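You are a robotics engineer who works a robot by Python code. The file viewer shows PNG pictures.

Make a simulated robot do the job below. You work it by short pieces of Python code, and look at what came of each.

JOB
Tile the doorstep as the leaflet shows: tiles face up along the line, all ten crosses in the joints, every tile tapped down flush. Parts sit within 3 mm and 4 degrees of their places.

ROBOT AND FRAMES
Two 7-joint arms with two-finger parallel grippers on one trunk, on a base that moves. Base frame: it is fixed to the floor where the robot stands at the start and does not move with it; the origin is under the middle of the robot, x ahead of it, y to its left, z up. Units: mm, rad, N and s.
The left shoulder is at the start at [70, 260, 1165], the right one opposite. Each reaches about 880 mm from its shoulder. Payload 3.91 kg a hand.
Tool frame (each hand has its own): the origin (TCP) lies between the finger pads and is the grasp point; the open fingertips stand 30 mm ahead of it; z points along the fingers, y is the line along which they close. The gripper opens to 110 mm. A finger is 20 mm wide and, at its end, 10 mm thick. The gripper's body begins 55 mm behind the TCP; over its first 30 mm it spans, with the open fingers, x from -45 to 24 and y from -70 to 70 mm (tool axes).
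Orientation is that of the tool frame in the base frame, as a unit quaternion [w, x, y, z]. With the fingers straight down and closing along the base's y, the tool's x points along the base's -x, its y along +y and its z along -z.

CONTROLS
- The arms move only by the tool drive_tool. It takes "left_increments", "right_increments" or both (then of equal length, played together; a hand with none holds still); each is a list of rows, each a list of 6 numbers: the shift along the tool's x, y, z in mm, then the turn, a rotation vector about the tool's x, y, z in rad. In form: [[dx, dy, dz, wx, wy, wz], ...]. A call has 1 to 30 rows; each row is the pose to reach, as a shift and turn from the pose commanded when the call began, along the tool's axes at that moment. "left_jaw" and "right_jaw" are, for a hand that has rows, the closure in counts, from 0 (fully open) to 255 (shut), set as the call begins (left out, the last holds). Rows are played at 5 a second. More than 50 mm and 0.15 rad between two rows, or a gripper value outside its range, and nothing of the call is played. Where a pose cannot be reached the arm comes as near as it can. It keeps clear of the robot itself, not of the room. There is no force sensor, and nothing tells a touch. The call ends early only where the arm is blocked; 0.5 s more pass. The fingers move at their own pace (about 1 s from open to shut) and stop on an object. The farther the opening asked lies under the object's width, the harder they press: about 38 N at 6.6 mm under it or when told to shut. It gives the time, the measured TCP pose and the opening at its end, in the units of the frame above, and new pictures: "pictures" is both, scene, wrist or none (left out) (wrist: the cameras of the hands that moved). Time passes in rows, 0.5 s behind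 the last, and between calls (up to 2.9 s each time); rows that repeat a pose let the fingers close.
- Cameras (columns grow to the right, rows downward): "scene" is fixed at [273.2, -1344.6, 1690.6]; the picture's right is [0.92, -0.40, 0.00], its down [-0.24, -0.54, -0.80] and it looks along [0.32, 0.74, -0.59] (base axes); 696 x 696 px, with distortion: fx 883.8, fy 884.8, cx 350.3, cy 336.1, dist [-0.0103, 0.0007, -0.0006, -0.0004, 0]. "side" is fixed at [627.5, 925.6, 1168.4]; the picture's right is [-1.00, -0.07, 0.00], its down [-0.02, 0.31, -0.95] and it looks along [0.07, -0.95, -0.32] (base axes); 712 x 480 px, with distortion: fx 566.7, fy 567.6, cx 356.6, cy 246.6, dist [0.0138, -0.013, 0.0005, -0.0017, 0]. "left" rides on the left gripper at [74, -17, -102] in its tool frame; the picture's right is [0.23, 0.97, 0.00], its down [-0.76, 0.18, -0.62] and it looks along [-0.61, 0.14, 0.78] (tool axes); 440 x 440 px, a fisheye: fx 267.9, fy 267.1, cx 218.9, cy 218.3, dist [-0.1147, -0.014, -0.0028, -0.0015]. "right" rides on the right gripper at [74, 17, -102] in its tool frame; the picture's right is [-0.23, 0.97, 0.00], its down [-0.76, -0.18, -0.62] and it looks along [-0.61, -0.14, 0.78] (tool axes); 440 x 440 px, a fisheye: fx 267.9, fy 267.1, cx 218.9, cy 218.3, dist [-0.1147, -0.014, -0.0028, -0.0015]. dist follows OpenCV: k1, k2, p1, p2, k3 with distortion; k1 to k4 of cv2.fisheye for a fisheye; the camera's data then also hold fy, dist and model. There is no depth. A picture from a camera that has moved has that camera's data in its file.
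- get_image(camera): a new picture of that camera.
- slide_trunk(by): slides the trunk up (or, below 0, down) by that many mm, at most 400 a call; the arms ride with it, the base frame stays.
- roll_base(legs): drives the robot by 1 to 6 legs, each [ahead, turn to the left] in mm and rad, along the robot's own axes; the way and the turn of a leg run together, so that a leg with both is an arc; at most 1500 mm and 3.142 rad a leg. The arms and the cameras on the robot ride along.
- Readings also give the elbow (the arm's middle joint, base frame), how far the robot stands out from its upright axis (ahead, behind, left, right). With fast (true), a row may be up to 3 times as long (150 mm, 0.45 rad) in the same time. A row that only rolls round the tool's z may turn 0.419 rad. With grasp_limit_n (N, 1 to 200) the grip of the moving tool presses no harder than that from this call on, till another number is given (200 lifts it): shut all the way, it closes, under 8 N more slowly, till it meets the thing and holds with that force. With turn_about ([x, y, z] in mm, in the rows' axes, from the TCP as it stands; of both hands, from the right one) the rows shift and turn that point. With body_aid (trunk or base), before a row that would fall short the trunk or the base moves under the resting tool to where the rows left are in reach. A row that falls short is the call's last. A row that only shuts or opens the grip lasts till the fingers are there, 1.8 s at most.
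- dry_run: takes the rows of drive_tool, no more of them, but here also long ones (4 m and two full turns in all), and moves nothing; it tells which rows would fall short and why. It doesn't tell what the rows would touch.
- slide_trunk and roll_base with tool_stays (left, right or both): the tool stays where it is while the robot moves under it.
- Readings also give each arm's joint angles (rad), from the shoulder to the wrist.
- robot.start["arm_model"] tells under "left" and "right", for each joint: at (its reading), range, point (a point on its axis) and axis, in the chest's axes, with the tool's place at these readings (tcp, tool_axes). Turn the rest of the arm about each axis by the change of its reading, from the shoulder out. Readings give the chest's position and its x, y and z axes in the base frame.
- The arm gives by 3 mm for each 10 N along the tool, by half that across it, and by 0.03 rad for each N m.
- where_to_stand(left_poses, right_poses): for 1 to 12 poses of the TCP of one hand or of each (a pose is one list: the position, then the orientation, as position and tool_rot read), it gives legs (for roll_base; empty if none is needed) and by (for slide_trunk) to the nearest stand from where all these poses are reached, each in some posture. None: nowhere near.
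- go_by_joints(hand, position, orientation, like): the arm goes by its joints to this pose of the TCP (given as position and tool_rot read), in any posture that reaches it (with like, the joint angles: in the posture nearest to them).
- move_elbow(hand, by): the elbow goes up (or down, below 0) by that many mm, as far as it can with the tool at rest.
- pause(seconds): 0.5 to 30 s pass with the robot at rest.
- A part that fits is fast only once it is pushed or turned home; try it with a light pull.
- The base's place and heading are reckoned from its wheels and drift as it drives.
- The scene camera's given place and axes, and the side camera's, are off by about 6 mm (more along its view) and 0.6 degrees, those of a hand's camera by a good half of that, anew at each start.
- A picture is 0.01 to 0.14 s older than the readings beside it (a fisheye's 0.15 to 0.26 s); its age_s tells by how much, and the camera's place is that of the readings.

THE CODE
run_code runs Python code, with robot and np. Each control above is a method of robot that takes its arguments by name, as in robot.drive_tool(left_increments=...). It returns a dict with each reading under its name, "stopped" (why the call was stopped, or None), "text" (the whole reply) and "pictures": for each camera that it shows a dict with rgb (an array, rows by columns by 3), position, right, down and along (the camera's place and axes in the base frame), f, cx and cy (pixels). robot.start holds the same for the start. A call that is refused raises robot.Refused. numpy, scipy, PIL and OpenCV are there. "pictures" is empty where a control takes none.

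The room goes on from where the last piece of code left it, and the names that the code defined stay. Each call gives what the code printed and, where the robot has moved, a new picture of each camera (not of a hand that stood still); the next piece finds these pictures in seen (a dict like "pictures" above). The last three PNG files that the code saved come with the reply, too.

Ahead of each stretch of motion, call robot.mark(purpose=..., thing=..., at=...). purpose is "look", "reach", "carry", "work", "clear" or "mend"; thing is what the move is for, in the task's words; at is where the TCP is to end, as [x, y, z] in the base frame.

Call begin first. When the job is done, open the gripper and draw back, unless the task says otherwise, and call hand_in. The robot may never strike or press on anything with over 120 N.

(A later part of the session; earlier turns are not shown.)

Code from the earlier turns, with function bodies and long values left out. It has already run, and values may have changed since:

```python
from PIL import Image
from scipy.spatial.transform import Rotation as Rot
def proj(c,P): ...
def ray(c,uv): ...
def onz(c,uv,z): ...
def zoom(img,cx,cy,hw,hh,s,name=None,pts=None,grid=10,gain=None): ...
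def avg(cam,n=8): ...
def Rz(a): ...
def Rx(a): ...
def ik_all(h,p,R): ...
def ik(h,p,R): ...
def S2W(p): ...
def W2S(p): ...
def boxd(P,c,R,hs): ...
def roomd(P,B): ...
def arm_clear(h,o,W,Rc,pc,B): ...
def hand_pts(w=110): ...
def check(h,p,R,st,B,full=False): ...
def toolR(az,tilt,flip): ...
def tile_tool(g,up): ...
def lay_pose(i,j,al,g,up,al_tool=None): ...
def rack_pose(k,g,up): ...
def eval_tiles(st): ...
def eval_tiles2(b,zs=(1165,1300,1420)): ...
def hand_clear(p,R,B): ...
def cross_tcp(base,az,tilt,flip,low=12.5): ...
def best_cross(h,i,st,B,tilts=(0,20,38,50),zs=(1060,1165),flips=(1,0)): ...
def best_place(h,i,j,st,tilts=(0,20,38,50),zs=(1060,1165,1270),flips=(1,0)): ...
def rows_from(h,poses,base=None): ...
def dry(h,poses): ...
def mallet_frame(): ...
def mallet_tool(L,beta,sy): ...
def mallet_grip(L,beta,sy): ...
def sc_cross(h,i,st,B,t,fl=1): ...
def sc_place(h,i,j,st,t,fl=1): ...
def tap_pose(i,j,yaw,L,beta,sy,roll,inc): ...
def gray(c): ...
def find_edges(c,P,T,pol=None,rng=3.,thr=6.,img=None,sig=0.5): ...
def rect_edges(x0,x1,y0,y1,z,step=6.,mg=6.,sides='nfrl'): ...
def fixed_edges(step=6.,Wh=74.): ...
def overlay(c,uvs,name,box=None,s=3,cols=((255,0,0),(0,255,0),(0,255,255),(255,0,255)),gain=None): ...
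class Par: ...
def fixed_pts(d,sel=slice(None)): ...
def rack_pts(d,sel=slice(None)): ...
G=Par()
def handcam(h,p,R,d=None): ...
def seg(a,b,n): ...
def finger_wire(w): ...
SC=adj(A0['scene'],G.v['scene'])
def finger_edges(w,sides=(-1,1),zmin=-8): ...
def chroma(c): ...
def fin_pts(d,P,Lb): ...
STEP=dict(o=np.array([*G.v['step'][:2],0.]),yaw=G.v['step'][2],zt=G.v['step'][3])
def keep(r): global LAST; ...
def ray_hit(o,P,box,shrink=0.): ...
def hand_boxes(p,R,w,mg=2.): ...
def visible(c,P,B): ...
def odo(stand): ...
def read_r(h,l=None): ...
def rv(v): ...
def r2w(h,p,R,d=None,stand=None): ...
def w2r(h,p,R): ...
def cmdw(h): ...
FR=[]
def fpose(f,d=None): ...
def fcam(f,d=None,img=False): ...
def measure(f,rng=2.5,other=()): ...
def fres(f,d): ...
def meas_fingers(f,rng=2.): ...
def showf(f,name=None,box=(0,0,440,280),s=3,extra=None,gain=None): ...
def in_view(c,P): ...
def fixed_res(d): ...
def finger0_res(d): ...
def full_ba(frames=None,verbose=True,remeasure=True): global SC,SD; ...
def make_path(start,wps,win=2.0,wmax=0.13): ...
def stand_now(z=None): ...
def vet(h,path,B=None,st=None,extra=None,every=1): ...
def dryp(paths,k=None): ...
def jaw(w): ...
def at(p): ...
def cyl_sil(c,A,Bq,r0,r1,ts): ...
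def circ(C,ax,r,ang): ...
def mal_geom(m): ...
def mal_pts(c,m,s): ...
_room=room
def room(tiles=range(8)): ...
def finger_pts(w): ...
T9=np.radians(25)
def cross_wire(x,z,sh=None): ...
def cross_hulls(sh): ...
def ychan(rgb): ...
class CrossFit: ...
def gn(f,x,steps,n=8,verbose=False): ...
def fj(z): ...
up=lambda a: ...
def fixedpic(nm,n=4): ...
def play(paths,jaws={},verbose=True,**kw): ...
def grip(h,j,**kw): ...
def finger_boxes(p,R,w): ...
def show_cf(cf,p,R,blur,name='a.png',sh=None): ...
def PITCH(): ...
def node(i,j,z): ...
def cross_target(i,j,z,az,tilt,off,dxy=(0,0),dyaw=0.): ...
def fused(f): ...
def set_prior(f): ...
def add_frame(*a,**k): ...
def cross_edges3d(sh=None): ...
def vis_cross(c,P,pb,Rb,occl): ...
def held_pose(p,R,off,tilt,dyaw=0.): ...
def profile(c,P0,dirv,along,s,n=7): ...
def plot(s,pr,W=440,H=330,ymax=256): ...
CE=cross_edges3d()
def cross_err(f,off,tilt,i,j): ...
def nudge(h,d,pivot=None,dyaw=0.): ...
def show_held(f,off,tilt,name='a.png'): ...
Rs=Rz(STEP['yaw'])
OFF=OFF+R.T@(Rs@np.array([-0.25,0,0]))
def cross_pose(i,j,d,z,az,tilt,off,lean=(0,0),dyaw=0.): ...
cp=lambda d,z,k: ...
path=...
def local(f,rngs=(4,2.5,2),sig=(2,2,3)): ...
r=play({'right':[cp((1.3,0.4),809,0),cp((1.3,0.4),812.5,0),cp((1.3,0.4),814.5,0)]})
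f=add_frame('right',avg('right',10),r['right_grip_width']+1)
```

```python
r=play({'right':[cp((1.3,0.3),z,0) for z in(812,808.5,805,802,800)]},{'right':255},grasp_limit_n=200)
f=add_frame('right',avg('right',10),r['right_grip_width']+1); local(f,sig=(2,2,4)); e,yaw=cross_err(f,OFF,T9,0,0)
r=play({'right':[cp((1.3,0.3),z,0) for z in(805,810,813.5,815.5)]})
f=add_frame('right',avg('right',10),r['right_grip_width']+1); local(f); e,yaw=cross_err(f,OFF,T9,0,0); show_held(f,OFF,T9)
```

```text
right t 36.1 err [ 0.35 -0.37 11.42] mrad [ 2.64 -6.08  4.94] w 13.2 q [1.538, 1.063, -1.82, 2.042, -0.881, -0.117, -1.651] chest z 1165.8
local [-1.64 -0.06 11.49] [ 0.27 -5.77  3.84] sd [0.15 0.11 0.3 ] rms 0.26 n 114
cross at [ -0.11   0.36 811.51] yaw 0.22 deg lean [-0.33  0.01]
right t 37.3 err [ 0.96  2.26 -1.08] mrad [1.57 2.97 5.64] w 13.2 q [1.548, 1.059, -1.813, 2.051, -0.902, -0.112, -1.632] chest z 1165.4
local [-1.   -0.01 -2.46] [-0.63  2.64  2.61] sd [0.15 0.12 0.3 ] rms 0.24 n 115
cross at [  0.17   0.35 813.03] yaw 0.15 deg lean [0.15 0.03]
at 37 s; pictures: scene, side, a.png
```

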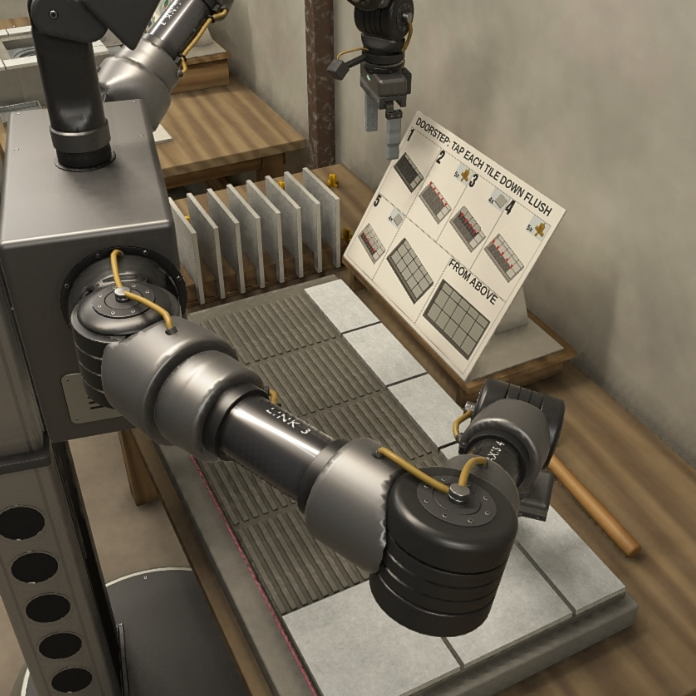

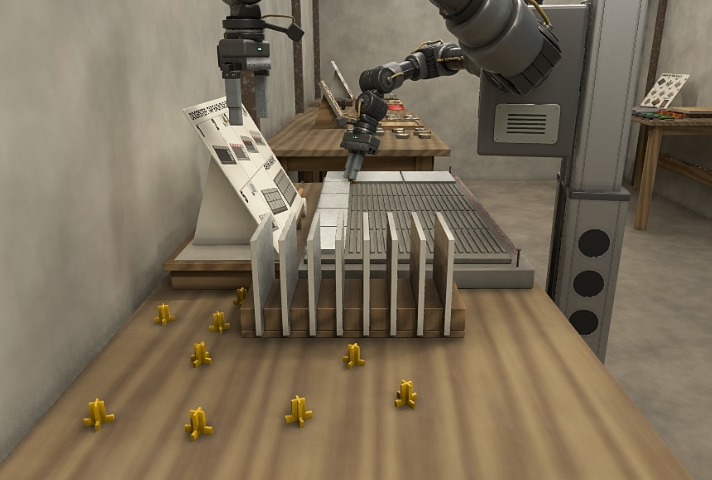

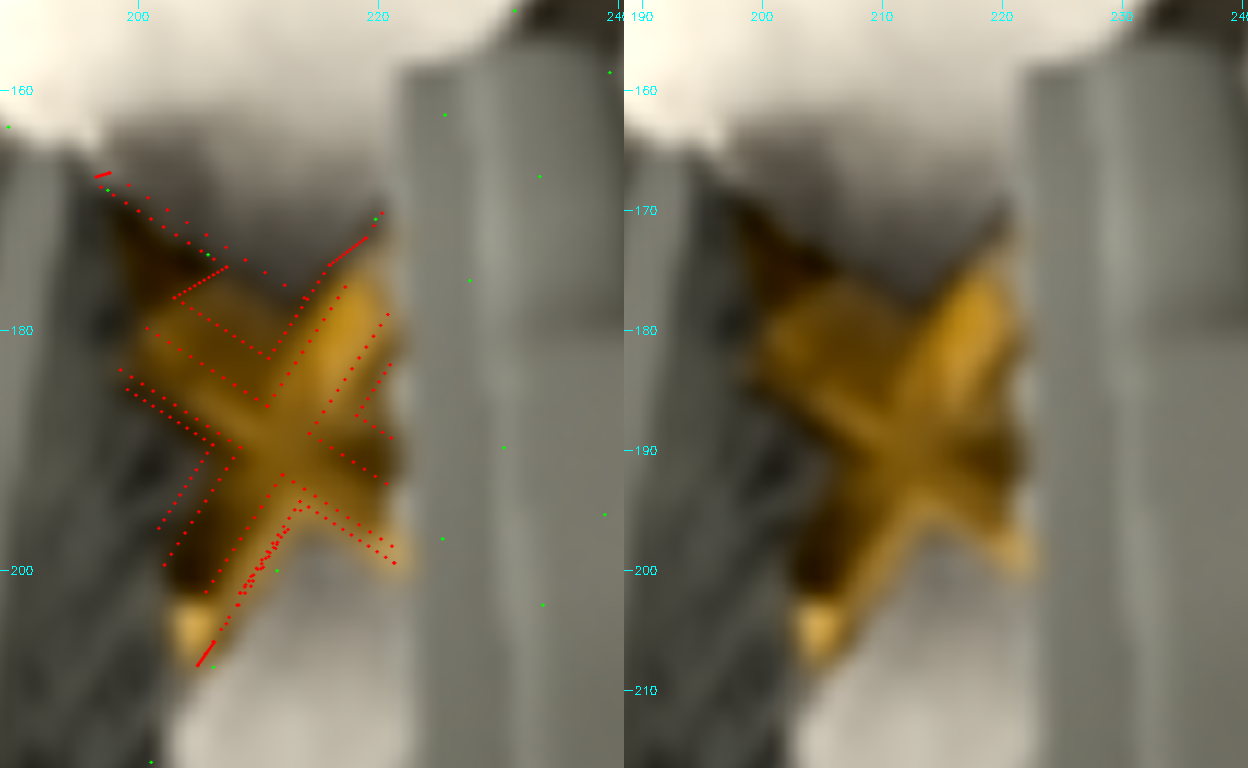

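```python
r=play({'right':[cp((0.8,0.2),812.5,0),cp((0.6,0.1),810.8,0)]})
robot.mark(purpose='clear',thing='cross',at=at(cmdw('right')[0]+[0,0,45]))
r=grip('right',jaw(40))
f=add_frame('right',avg('right',10),r['right_grip_width']); local(f)
c=fcam(f,img=True); p,R=fpose(f); cf=CrossFit(c,node(0,0,822),34,finger_boxes(p,R,f['w']))
u,v=proj(c,node(0,0,822))[0].round(); ok=vis_cross(c,CE,node(0,0,811.5),Rs,[])
Image.fromarray(np.hstack([overlay(c,[proj(c,CE[ok]@Rs.T+node(0,0,811.5))],None,(u-32,v-32,u+32,v+32),10,gain=1),zoom(c['rgb'],u,v,32,32,10,gain=1)])).save('a.png')
def mallet_tool(L,beta):
    z=np.array([0,np.sin(beta),-np.cos(beta)]); y=np.array([1.,0,0]); R=np.c_[np.cross(y,z),y,z]
    corner=np.array([0,-L,-11.5]); return corner-30*z+10*R[:,0],R
LM,BM=125,np.radians(45)
def mallet_grip():
    H,F=mal_geom(G.v['mal']); p,R=mallet_tool(LM,BM); return H+F@p,F@R
pm,Rm=mallet_grip(); print(pm,(finger_pts(20)@Rm.T+pm)[:,2].min(),check('right',pm,Rm,stand_now(),room(),True))
p0,R0=cmdw('right')
path=make_path((p0,R0),[(p0+[0,0,30],R0,16),(p0+[20,0,70],R0,35),(pm+[-10,-10,95],Rm),(pm+[0,0,40],Rm,25)])
o=vet('right',path[2:],extra=finger_pts(50)); dryp({'right':path})
```

```text
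right t 37.9 err [-1.04  0.29  1.92] mrad [1.94 3.2  3.86] w 13.2 q [1.539, 1.061, -1.813, 2.046, -0.894, -0.113, -1.641] chest z 1165.5
right t 38.7 err [-0.84 -0.19  0.22] mrad [0.29 2.17 3.47] w 39.8 q [1.538, 1.061, -1.815, 2.049, -0.894, -0.119, -1.639] chest z 1164.9
local [-2.24  0.64  0.25] [0.   0.84 2.98] sd [0.14 0.09 0.27] rms 0.35 n 128
[ 918.47 -672.96  790.8 ] 763.6708423106455 (np.float64(0.14878318857763512), array([ 1.41,  0.44, -2.4 ,  0.74,  0.07,  1.2 , -2.08]), np.float64(117.3767340285134), np.float64(74.97314590358263), np.float64(22.31747828664527))
right 13 rows: joint margin 0.41, chest 123, arm-room 69, hand-room 16, load-room 24, q7 -1.59..-2.56 max q7 step 0.16
dry: every row is in reach
at 39 s; pictures: scene, right, side, a.png
```

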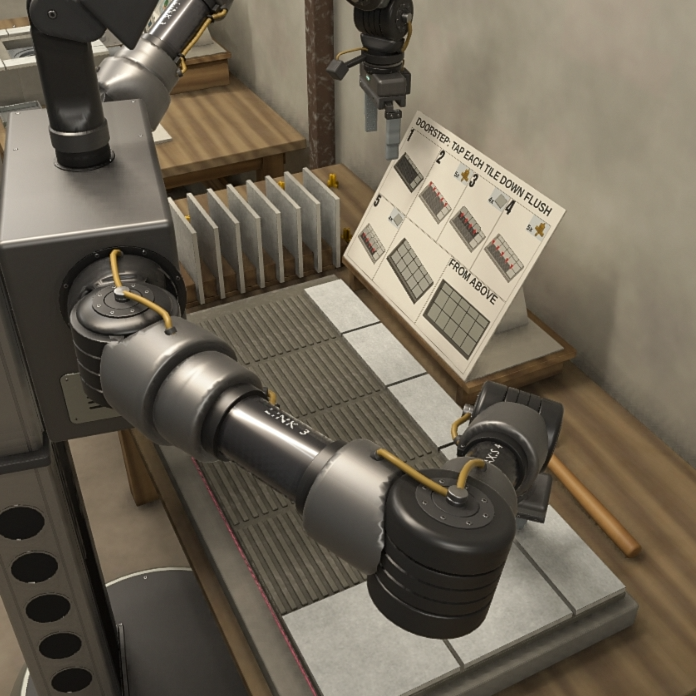

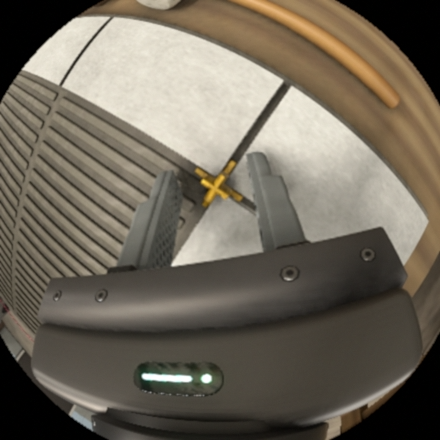

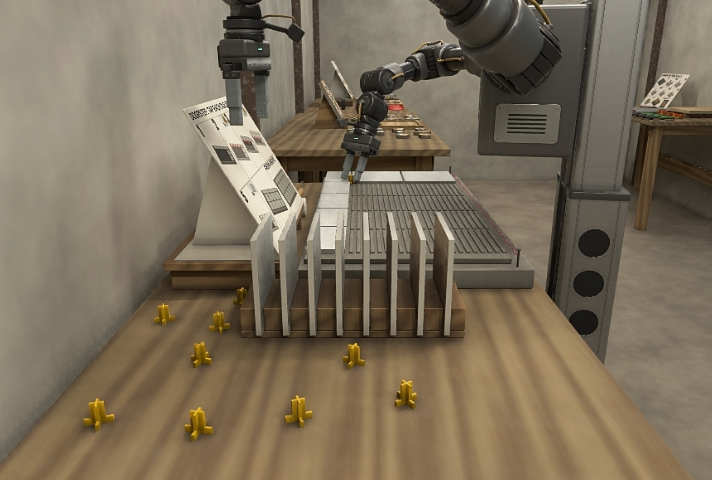

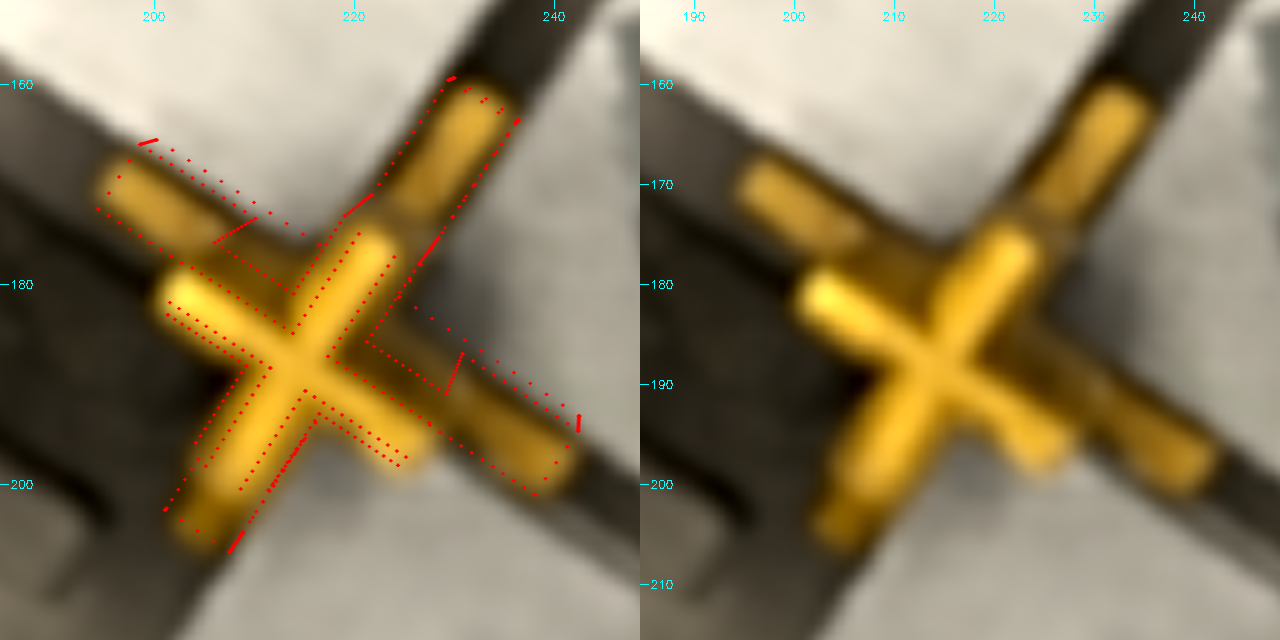

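```python
print(hand_clear(pm,Rm,room()))
robot.mark(purpose='reach',thing='mallet',at=at(pm))
r=play({'right':path},{'right':jaw(46)})
f=add_frame('right',avg('right',10),r['right_grip_width']); local(f)
c=fcam(f,img=True); P,T=mal_pts(c,G.v['mal'],G.v['mals']); showf(f,'a.png',(0,0,440,290),3,extra=P)
```

```text
11.026911934581179
right t 42.1 err [ 1.4  -0.16 -0.86] mrad [0.55 1.63 1.46] w 45.7 q [1.452, 0.435, -2.105, 0.723, -0.696, 1.176, -2.662] chest z 1168.2
local [-0.   -1.67 -0.84] [-1.09 -0.44  2.2 ] sd [0.26 0.34 0.41] rms 0.62 n 156
at 42 s; pictures: scene, right, side, a.png
```

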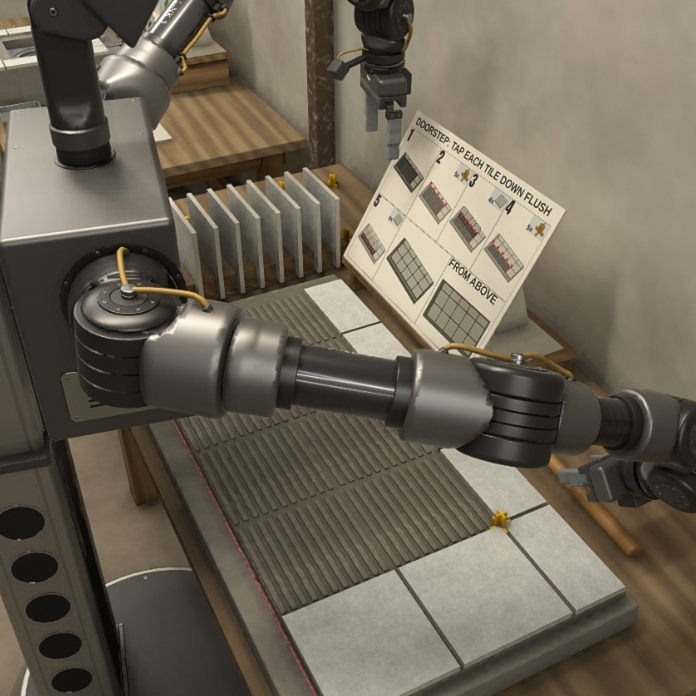

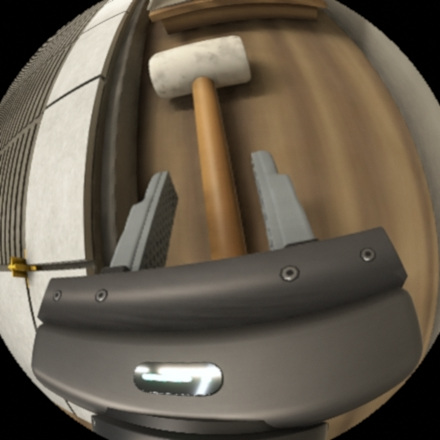

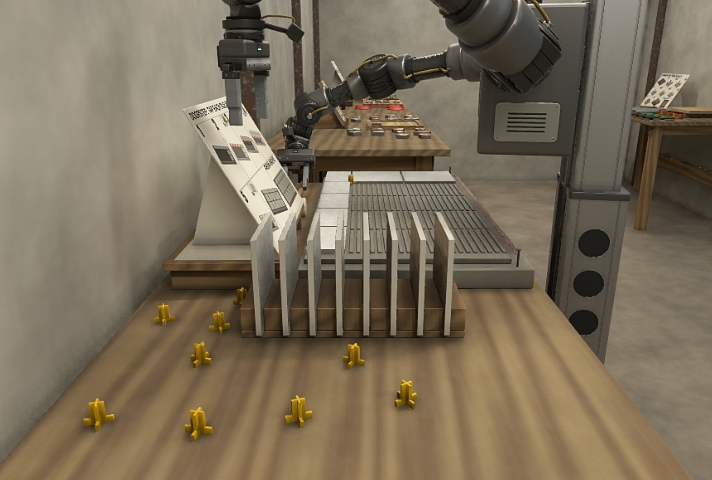

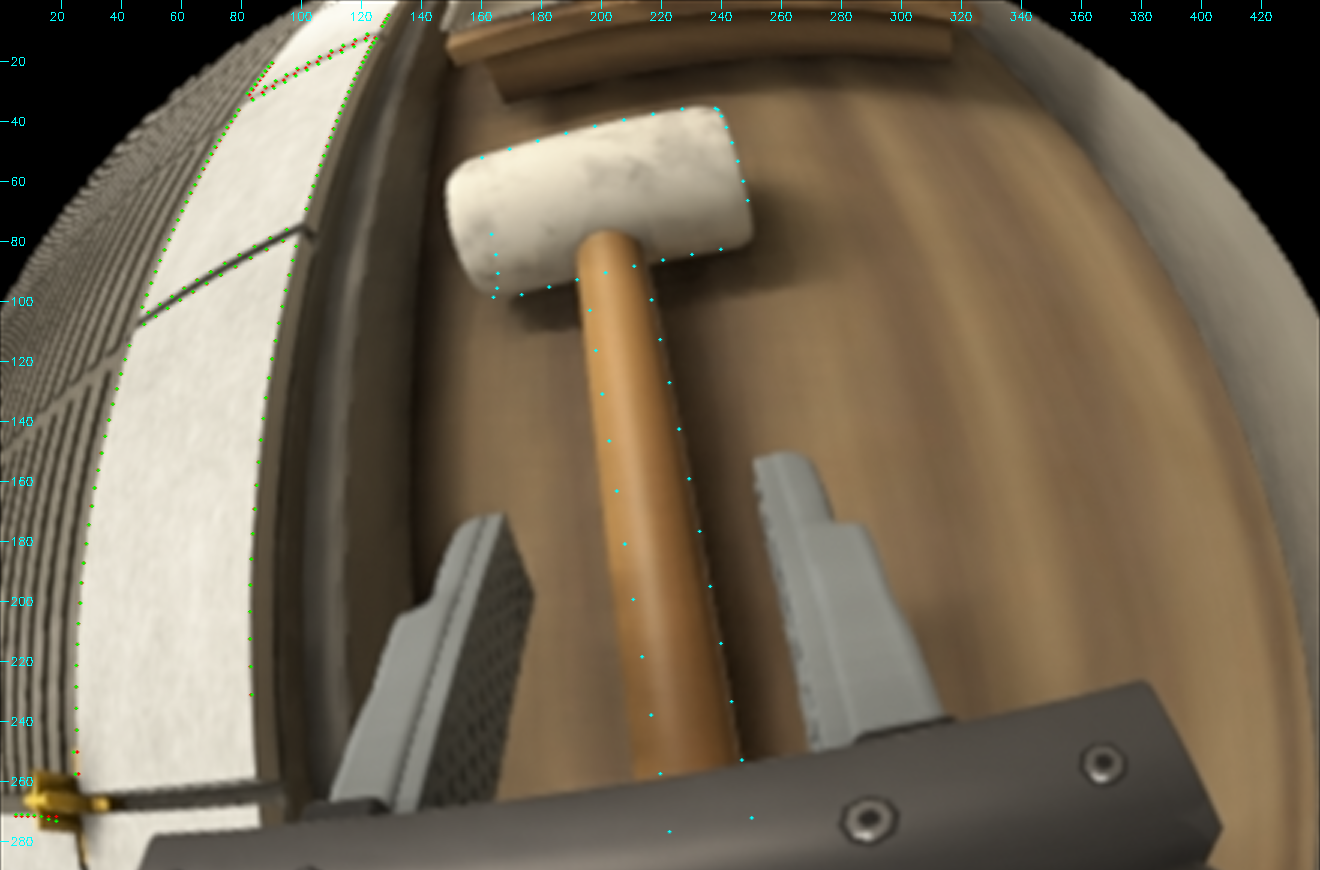

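```python
fm=FR[-1]; meas_fingers(fm)
BAF=[FR[i] for i in(0,1,2,3,4,6,7)]+[FR[-2],fm]
full_ba(BAF,verbose=False); print({k:G.v[k].round(4).tolist() for k in('dim','mright','z0','st1','tilt','cright')},G.rms)
local(fm,(2,))
cams=[SC,fcam(FR[3],img=True),fcam(fm,img=True)]; occ=[[],hand_boxes(*fpose(FR[3]),110),hand_boxes(*fpose(fm),46)]
G.add('mals',[25,40,8.5,10,248],[2,3,2,2,3]); G.add('mal',G.v['mal'],[10,10,3,.1,.1,.002])
for rg in(6,4,2.5,1.5):
    Ms=[]
    for c,B in zip(cams,occ):
        P,T=mal_pts(c,G.v['mal'],G.v['mals']); im=c['rgb'][...,0].astype(float); ok,uv,n,b=find_edges(c,P,T,None,rng=rg if c is cams[2] else min(rg,2.5),thr=6,img=im); ok&=visible(c,P,B); ok[56:]=False; ok[16:18]=False; Ms.append((ok,uv[ok],n[ok]))
    G.solve(lambda d:[((proj(c,mal_pts(c,d['mal'],d['mals'])[0][ok])-uv)*n).sum(1)/0.5 for c,(ok,uv,n) in zip(cams,Ms)],['mal','mals'])
with np.printoptions(precision=3): print(G.v['mal'],G.v['mals'],G.rms)
overlay(cams[2],[proj(cams[2],mal_pts(cams[2],G.v['mal'],G.v['mals'])[0]),Ms[2][1]],'a.png',(120,20,320,280),4)
pm,Rm=mallet_grip(); print(pm,(finger_pts(20)@Rm.T+pm)[:,2].min(),hand_clear(pm,Rm,room()),fpose(fm)[0]-cmdw('right')[0])
```

```text
{'dim': [155.2559, 149.7111, 74.5789, 8.3079, 0.0919], 'mright': [-3.5631, 2.7914, 2.1506, -0.0032, 0.0002, 0.0017], 'z0': [2.9349], 'st1': [315.9064, -346.8085, -0.129], 'tilt': [-0.0012, 0.0007], 'cright': [0.354, 0.0098, -0.1582, -0.0004, -0.0001, -0.0002]} 0.4208634452885976
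local [ 0.47 -1.26 -0.74] [-0.51  0.11  2.64] sd [0.26 0.34 0.41] rms 0.59 n 156
[ 905.739 -533.855  785.163    0.066    0.046    0.001] [ 24.994  40.183   8.073  10.53  248.   ] 0.4405765562988325
[ 914.96 -673.32  795.49] 767.8753465169415 7.643606496282757 [ 0.47 -1.26 -0.74]
at 42 s; pictures: a.png
```

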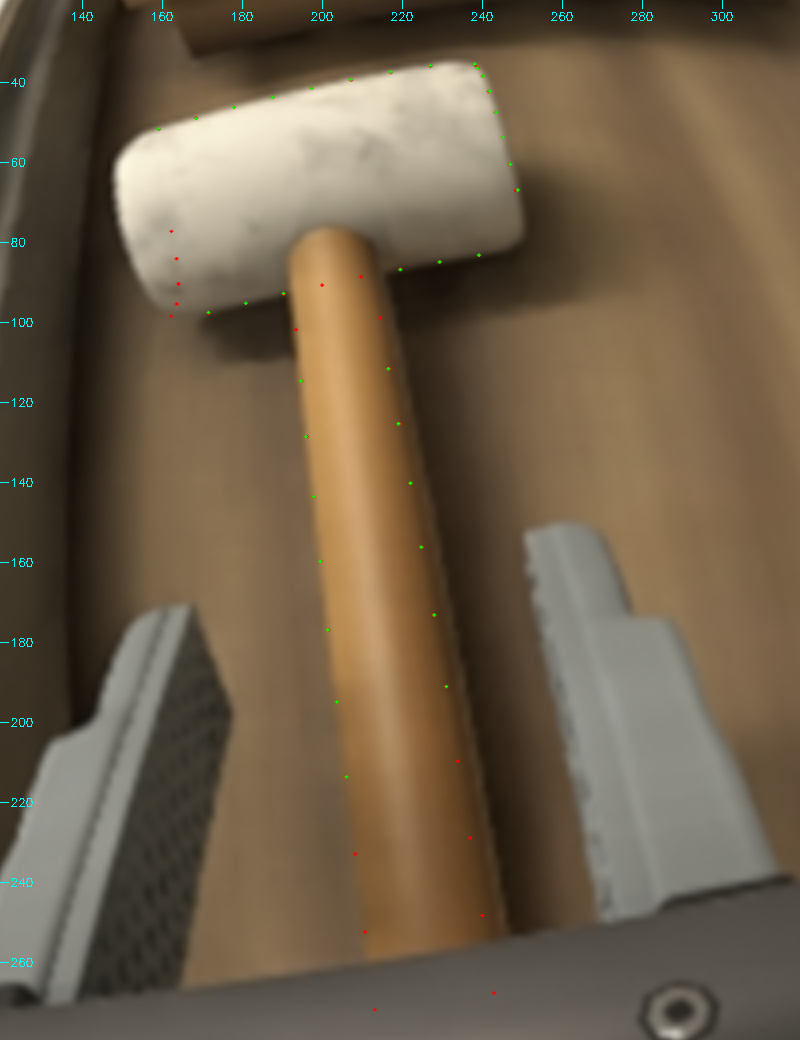

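```python
c=handcam('right',np.zeros(3),np.eye(3),G.v['mright'])
for uv in[(48,278),(381,227),(407,275),(33,345),(413,300)]:
    d=ray(c,uv)[0]; print(uv,c['position']+d*(24-c['position'][0])/d[0])
print(W2S(onz(SC,[(638.3,605),(107,337)],799.5)), W2S(onz(SC,[(635,622)],761)))
c=fcam(fm); print(W2S(onz(c,[(137,150),(138,190)],761)),W2S(onz(c,[(110,170),(116,110)],800)))
```

```text
(48, 278) [ 24.   -53.08 -55.8 ]
(381, 227) [ 24.    52.91 -56.14]
(407, 275) [ 24.    53.32 -73.56]
(33, 345) [ 24.   -49.67 -85.5 ]
(413, 300) [ 24.    52.21 -80.85]
[[  87.14 -170.06  799.5 ]
 [-345.09  663.44  799.5 ]] [[  92.61 -168.75  761.  ]]
[[ 90.23  99.04 761.  ]
 [ 90.54  61.32 761.  ]] [[ 86.55  66.58 800.  ]
 [ 88.21 121.11 800.  ]]
at 42 s; pictures: none, as the robot has not moved
```

```python
_g=[[x,y,z] for x in np.linspace(-45,24,6) for y in np.linspace(-55,55,9) for z in(-55,-75,-95,-115)]
_g+=[[x,y,z] for x,z in[(40,-120),(60,-105),(80,-90),(95,-100),(112,-115),(100,-145),(80,-160),(50,-160)] for y in np.linspace(-40,40,5)]+[[-62,y,z] for y in np.linspace(-30,30,5) for z in(-68,-90,-110)]
HPD=np.array(_g); HP=HPD[::3]
_room0=_room
def _room(tiles=range(8)):
    B=_room0(tiles); B[0]=(np.array([720,-400,380.4]),Rz(0.06),np.array([352,850,380.4])); B[1]=(S2W([-115.5,246,790.3]),Rz(STEP['yaw']),np.array([193,399,30.3])); B.append((S2W([-128.5,247,780]),Rz(STEP['yaw']),np.array([216.5,417,20.]))); return B
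def mallet_tool(L,beta):
    z=np.array([0,np.sin(beta),-np.cos(beta)]); y=np.array([1.,0,0]); R=np.c_[np.cross(y,z),y,z]
    corner=np.array([0,-L,-14.]); return corner-30*z+10*R[:,0],R
pm,Rm=mallet_grip(); pm=pm-np.array([0.4,-1.0,-0.5]); print(hand_clear(pm,Rm,room()))
MAL0=G.v['mal'].copy()
path=make_path(cmdw('right'),[(pm+[0,0,18],Rm,14),(pm,Rm,10)],win=1.5); dryp({'right':path})
play({'right':path}); r=grip('right',255,grasp_limit_n=200)
f=add_frame('right',avg('right',10),r['right_grip_width']); local(f); FM_GRIP=f
c=fcam(f,img=True); P,T=mal_pts(c,G.v['mal'],G.v['mals']); showf(f,'a.png',(0,0,440,290),3,extra=P);
```

```text
8.978730429107056
dry: every row is in reach
right t 43.4 err [ 0.34 -0.49 -0.48] mrad [3.6  3.5  2.53] w 45.7 q [1.388, 0.417, -2.105, 0.684, -0.651, 1.136, -2.651] chest z 1168.2
right t 44.2 err [ 0.45 -0.57 -0.68] mrad [4.5  1.61 0.13] w 22.0 q [1.386, 0.415, -2.107, 0.681, -0.648, 1.14, -2.651] chest z 1168.2
local [ 1.43 -1.2  -1.57] [ 4.41 -1.18  1.7 ] sd [0.38 0.27 0.43] rms 0.32 n 89
at 44 s; pictures: scene, right, side, a.png
```

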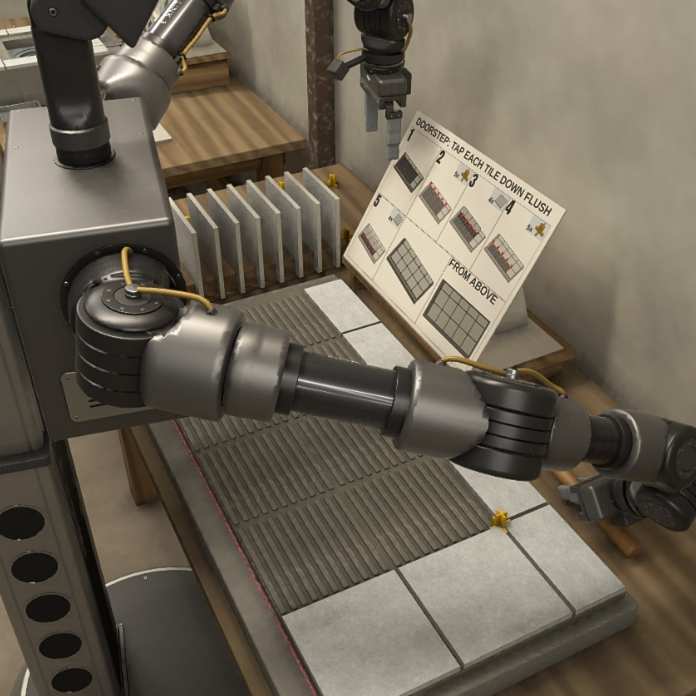

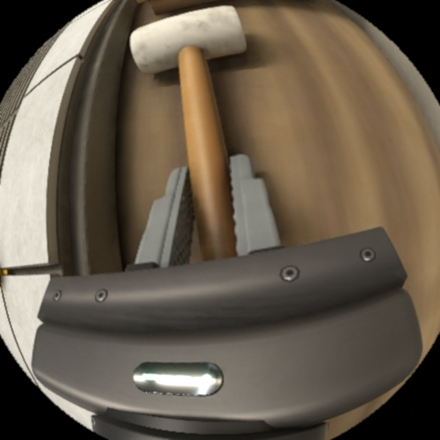

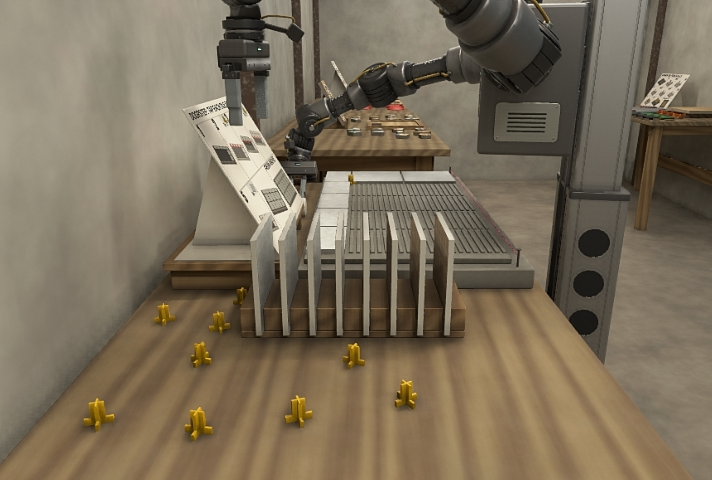

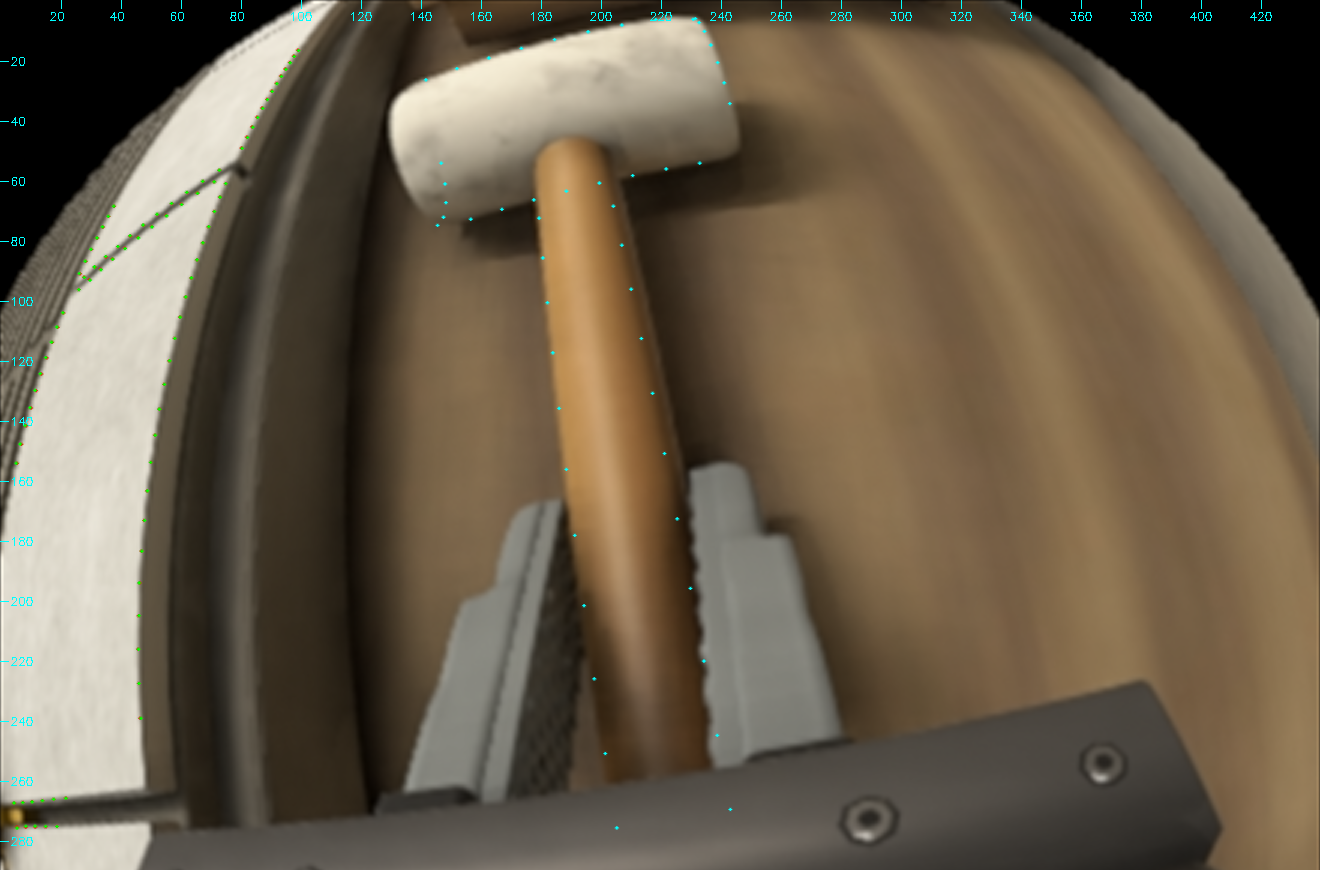

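```python
p,R=fpose(FM_GRIP); H,F=mal_geom(G.v['mal']); MIN=dict(p=R.T@(H-p),F=R.T@F); MIN0={k:v.copy() for k,v in MIN.items()}; MAL_POSE=(p.copy(),R.copy()); MALLET_DOWN=False
p0,R0=cmdw('right')
robot.mark(purpose='carry',thing='mallet',at=[497,-895,950])
r=play({'right':make_path((p0,R0),[(p0+[0,0,25],R0,12)],win=1.5)})
f=add_frame('right',avg('right',10),r['right_grip_width']); local(f)
def mal_inhand(f,name='a.png',rngs=(8,5,3,2)):
    c=handcam('right',np.zeros(3),np.eye(3),G.v['mright']); c['rgb']=f['c']['rgb']; B=hand_boxes(np.zeros(3),np.eye(3),f['w'],1); piv=MIN0['p']-MIN0['F'][:,1]*LM
    def geo(x):
        F=MIN['F']@rv(x[:3]); H=piv+F[:,1]*(LM+x[3])+MIN0['F']@[x[4],0,x[5]]; R_,Lh,r0,r1,Lg=G.v['mals']; P=[];T=[]
        for a,b in (cyl_sil(c,H-F[:,0]*Lh,H+F[:,0]*Lh,R_,R_,[.12,.2,.28,.72,.8,.88]),cyl_sil(c,H-F[:,1]*R_,H-F[:,1]*130,8.3,11.2,np.linspace(.15,.8,10))): P+=a;T+=b
        for s in(-1,1):
            C=H+s*F[:,0]*Lh; v=c['position']-C; v-=(v@F[:,0])*F[:,0]; v/=np.linalg.norm(v); w=np.cross(F[:,0],v)
            for a in(-.5,0,.5): P.append(C+(R_-1.5)*(np.cos(a)*v+np.sin(a)*w)); T.append(-np.sin(a)*v+np.cos(a)*w)
        return np.array(P),np.array(T),H,F
    Q=Par(); Q.add('x',np.zeros(6),[.3,.1,.05,3,1,3])
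    for rg in rngs:
        P,T,_,_=geo(Q.v['x']); ok,uv,n,b=find_edges(c,P,T,None,rng=rg,thr=4,img=c['rgb'].astype(float)@[0.7,0.3,0]); ok&=visible(c,P,B)
        Q.solve(lambda d:[((proj(c,geo(d['x'])[0][ok])-uv[ok])*n[ok]).sum(1)/0.6])
    P,T,H,F=geo(Q.v['x']); print('mallet in hand: turn deg',np.degrees(Rot.from_matrix(MIN0['F'].T@F).as_rotvec()),'head shift',MIN0['F'].T@(H-MIN0['p']),'rms %.2f'%Q.rms)
    if name: overlay(c,[proj(c,P),uv[ok]],name,(80,0,340,280),3.5)
    return dict(p=H,F=F)
m=mal_inhand(f)
```

```text
right t 46.3 err [ 0.08 -0.86 -1.38] mrad [-2.16  3.11  1.26] w 21.9 q [1.443, 0.463, -2.077, 0.785, -0.693, 1.087, -2.639] chest z 1168.2
local [-0.38  0.29 -3.33] [-4.58  3.71  1.49] sd [0.28 0.4  0.41] rms 0.41 n 118
mallet in hand: turn deg [-3.    0.01  0.35] head shift [ -0.16  11.98 -14.58] rms 1.44
at 46 s; pictures: scene, right, side, a.png
```

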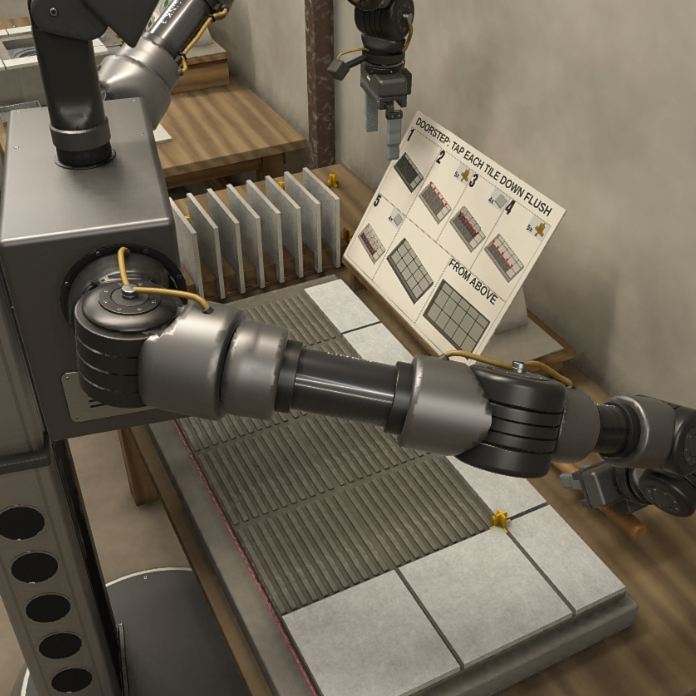

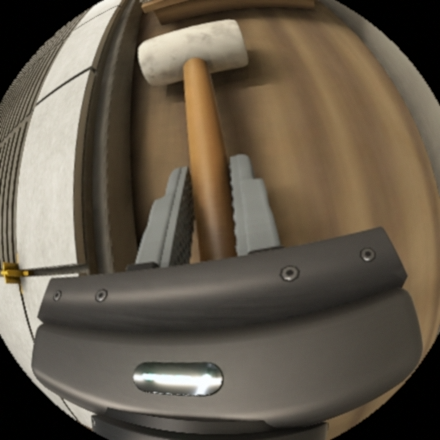

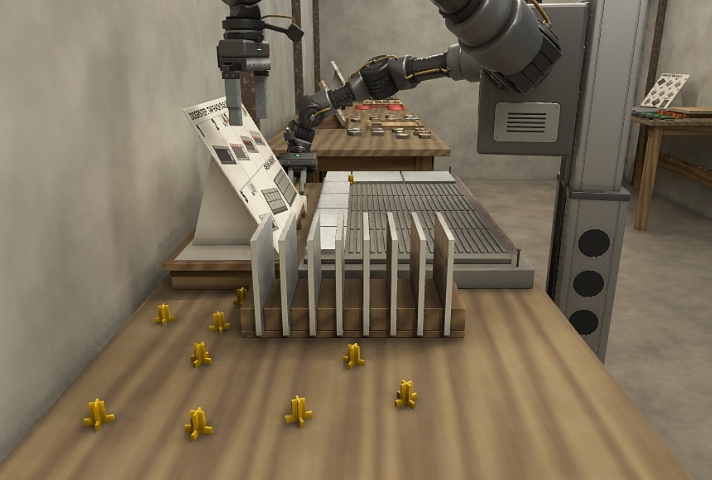

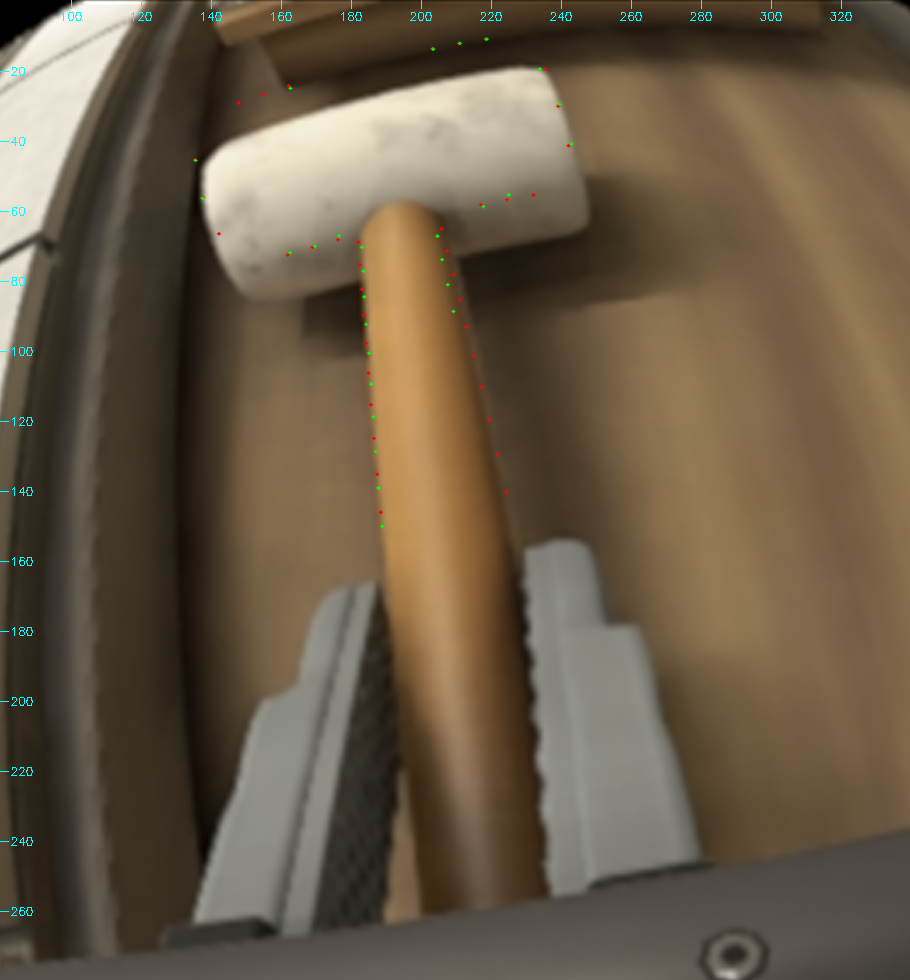

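```python
MIN['F']=MIN0['F']@Rx(-0.16); m=mal_inhand(f,rngs=(5,3,2))
p,R=fpose(f); print('head now',p+R@m['p'],'was',G.v['mal'][:3])
```

```text
mallet in hand: turn deg [-5.06 -1.31 -1.41] head shift [  0.54   0.36 -20.1 ] rms 1.23
head now [ 904.26 -531.29  787.12] was [ 905.74 -533.86  785.16]
at 46 s; pictures: a.png
```

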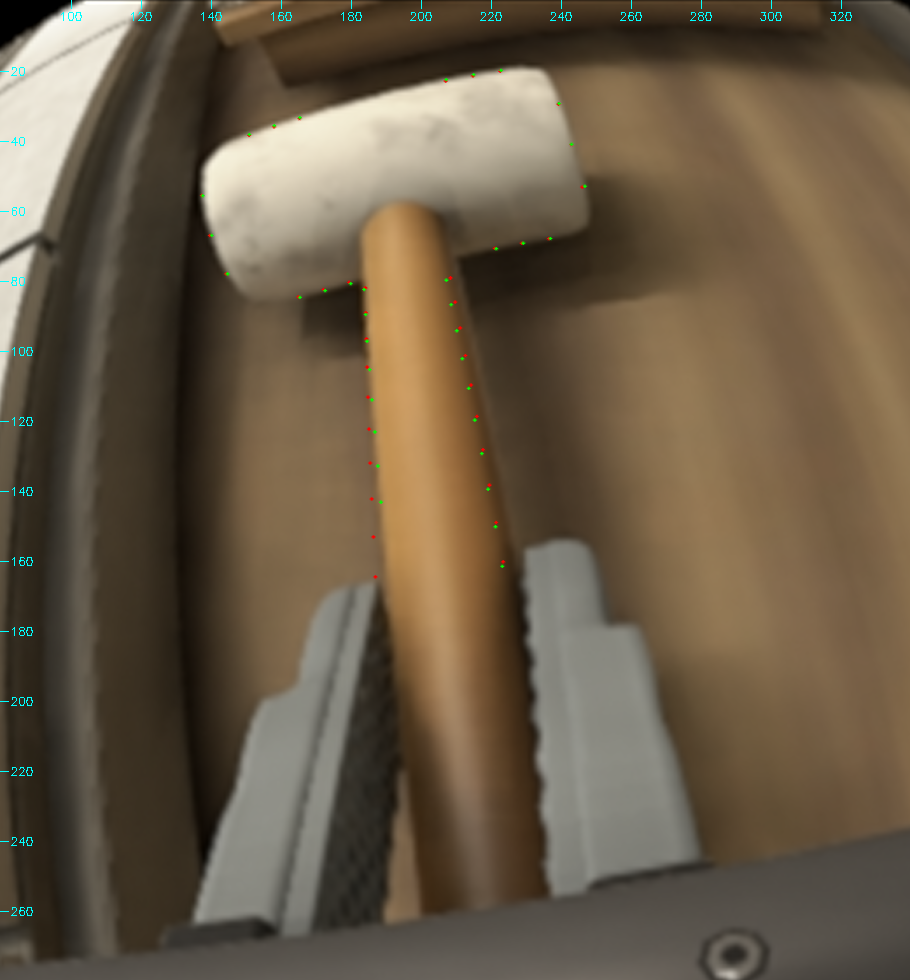

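```python
s1=fixedpic('scene'); p,R=fpose(f); H=np.array([905.7,-533,785.2]); L_=[]
for a in(0.046,-0.05,-0.1,-0.15):
    F=Rz(0.066)@Rx(a); L_.append(proj(s1,[H-F[:,1]*t for t in(60,120,180,220,235,248)]))
overlay(s1,L_,'a.png',(545,440,696,570),8,gain=1)
s2=fixedpic('side'); zoom(s2['rgb'],240,55,75,55,8,'b.png',gain=1)
pl,Rl=cmdw('left'); Wd=np.array([[x,y,z] for x in(-80,-60,-40,-20,0,20,40,60,80,100) for y in(30,) for z in(-55,-70,-85,-100,-115,-130)]); overlay(s2,[proj(s2,Wd@Rl.T+pl)],'b.png',(200,0,320,130),8,gain=1);
```

```text
at 46 s; pictures: a.png, b.png
```

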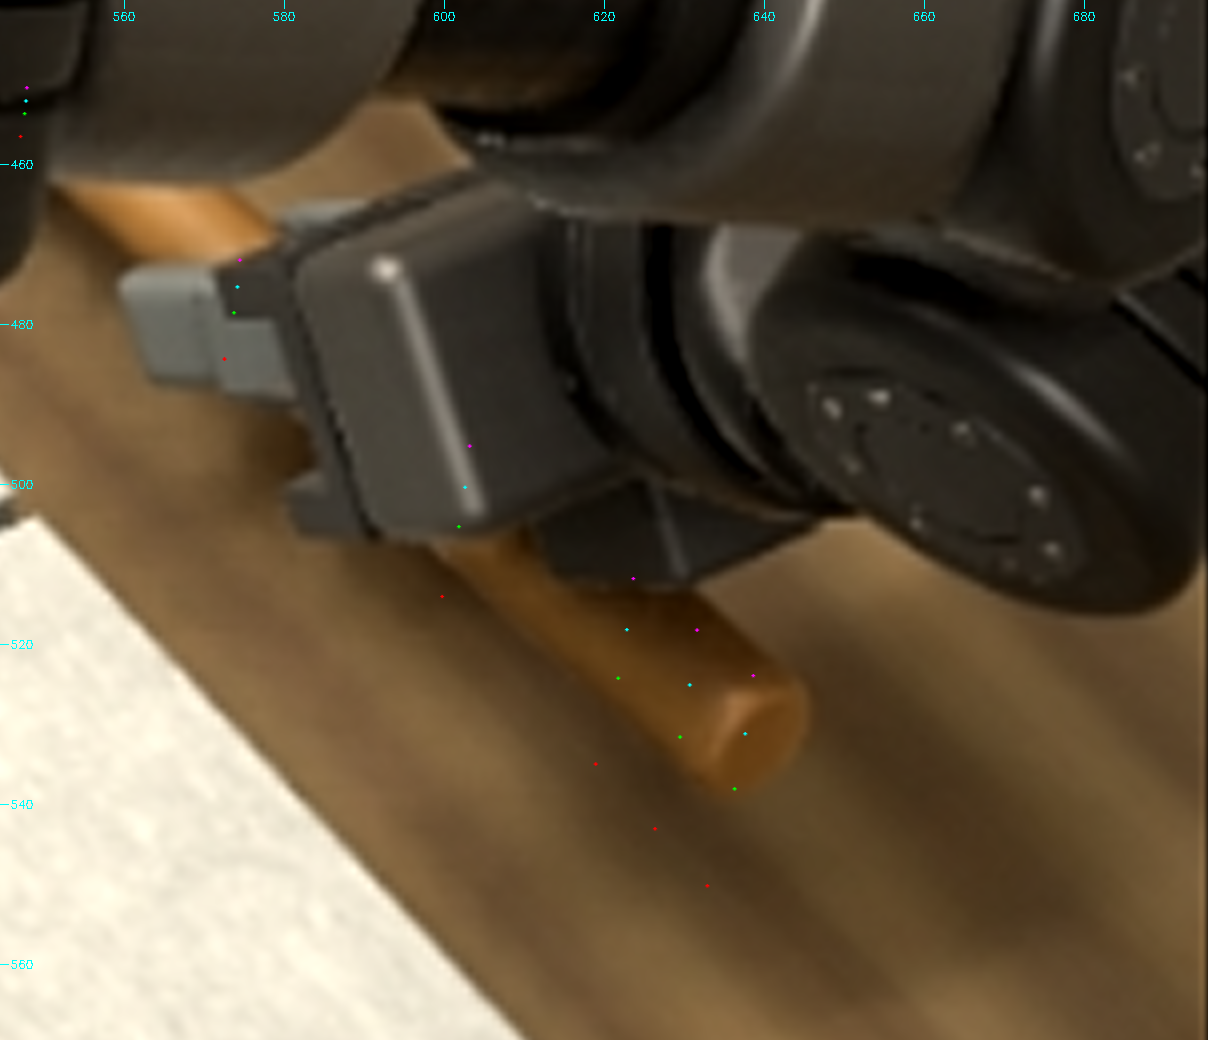

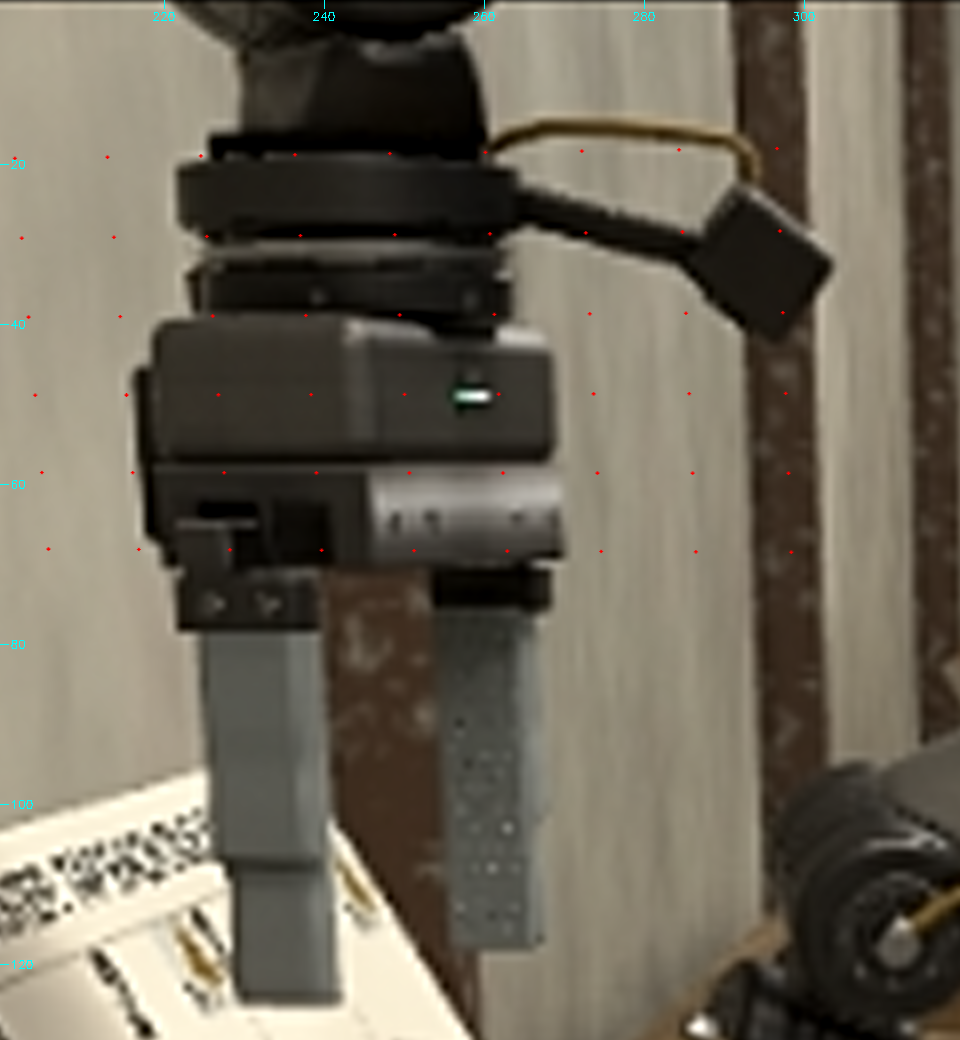

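```python
_g=[[x,y,z] for x in np.linspace(-25,24,4) for y in np.linspace(-55,55,9) for z in(-55,-75,-95)]+[[-45,y,z] for y in(-22,0,22) for z in(-56,-72,-90)]
_g+=[[x,y,z] for x,z in[(45,-120),(75,-110),(92,-95),(110,-108),(92,-125),(88,-137),(50,-137)] for y in np.linspace(-38,38,5)]+[[38*np.cos(a),38*np.sin(a),z] for a in np.linspace(0,6.28,9)[:-1] for z in(-105,-128)]
HPD=np.array(_g); HP=HPD[::3]
p0,R0=cmdw('right')
r=play({'right':make_path((p0,R0),[(p0+[0,0,45],R0,14)],win=1.5)})
f=add_frame('right',avg('right',10),r['right_grip_width']); local(f); m=mal_inhand(f,rngs=(5,3,2)); p,R=fpose(f); print('head now',p+R@m['p'])
```

```text
right t 47.7 err [0.1  0.56 0.12] mrad [-0.2   2.71 -0.59] w 21.9 q [1.532, 0.511, -2.054, 0.902, -0.744, 1.056, -2.606] chest z 1168.2
local [ 0.6  -0.74 -3.23] [-0.82  4.97 -0.83] sd [0.2  0.35 0.41] rms 0.43 n 174
mallet in hand: turn deg [-7.96 -0.39  0.07] head shift [  0.72  -0.13 -19.4 ] rms 0.64
head now [ 905.75 -532.7   833.44]
at 48 s; pictures: scene, right, side, a.png
```

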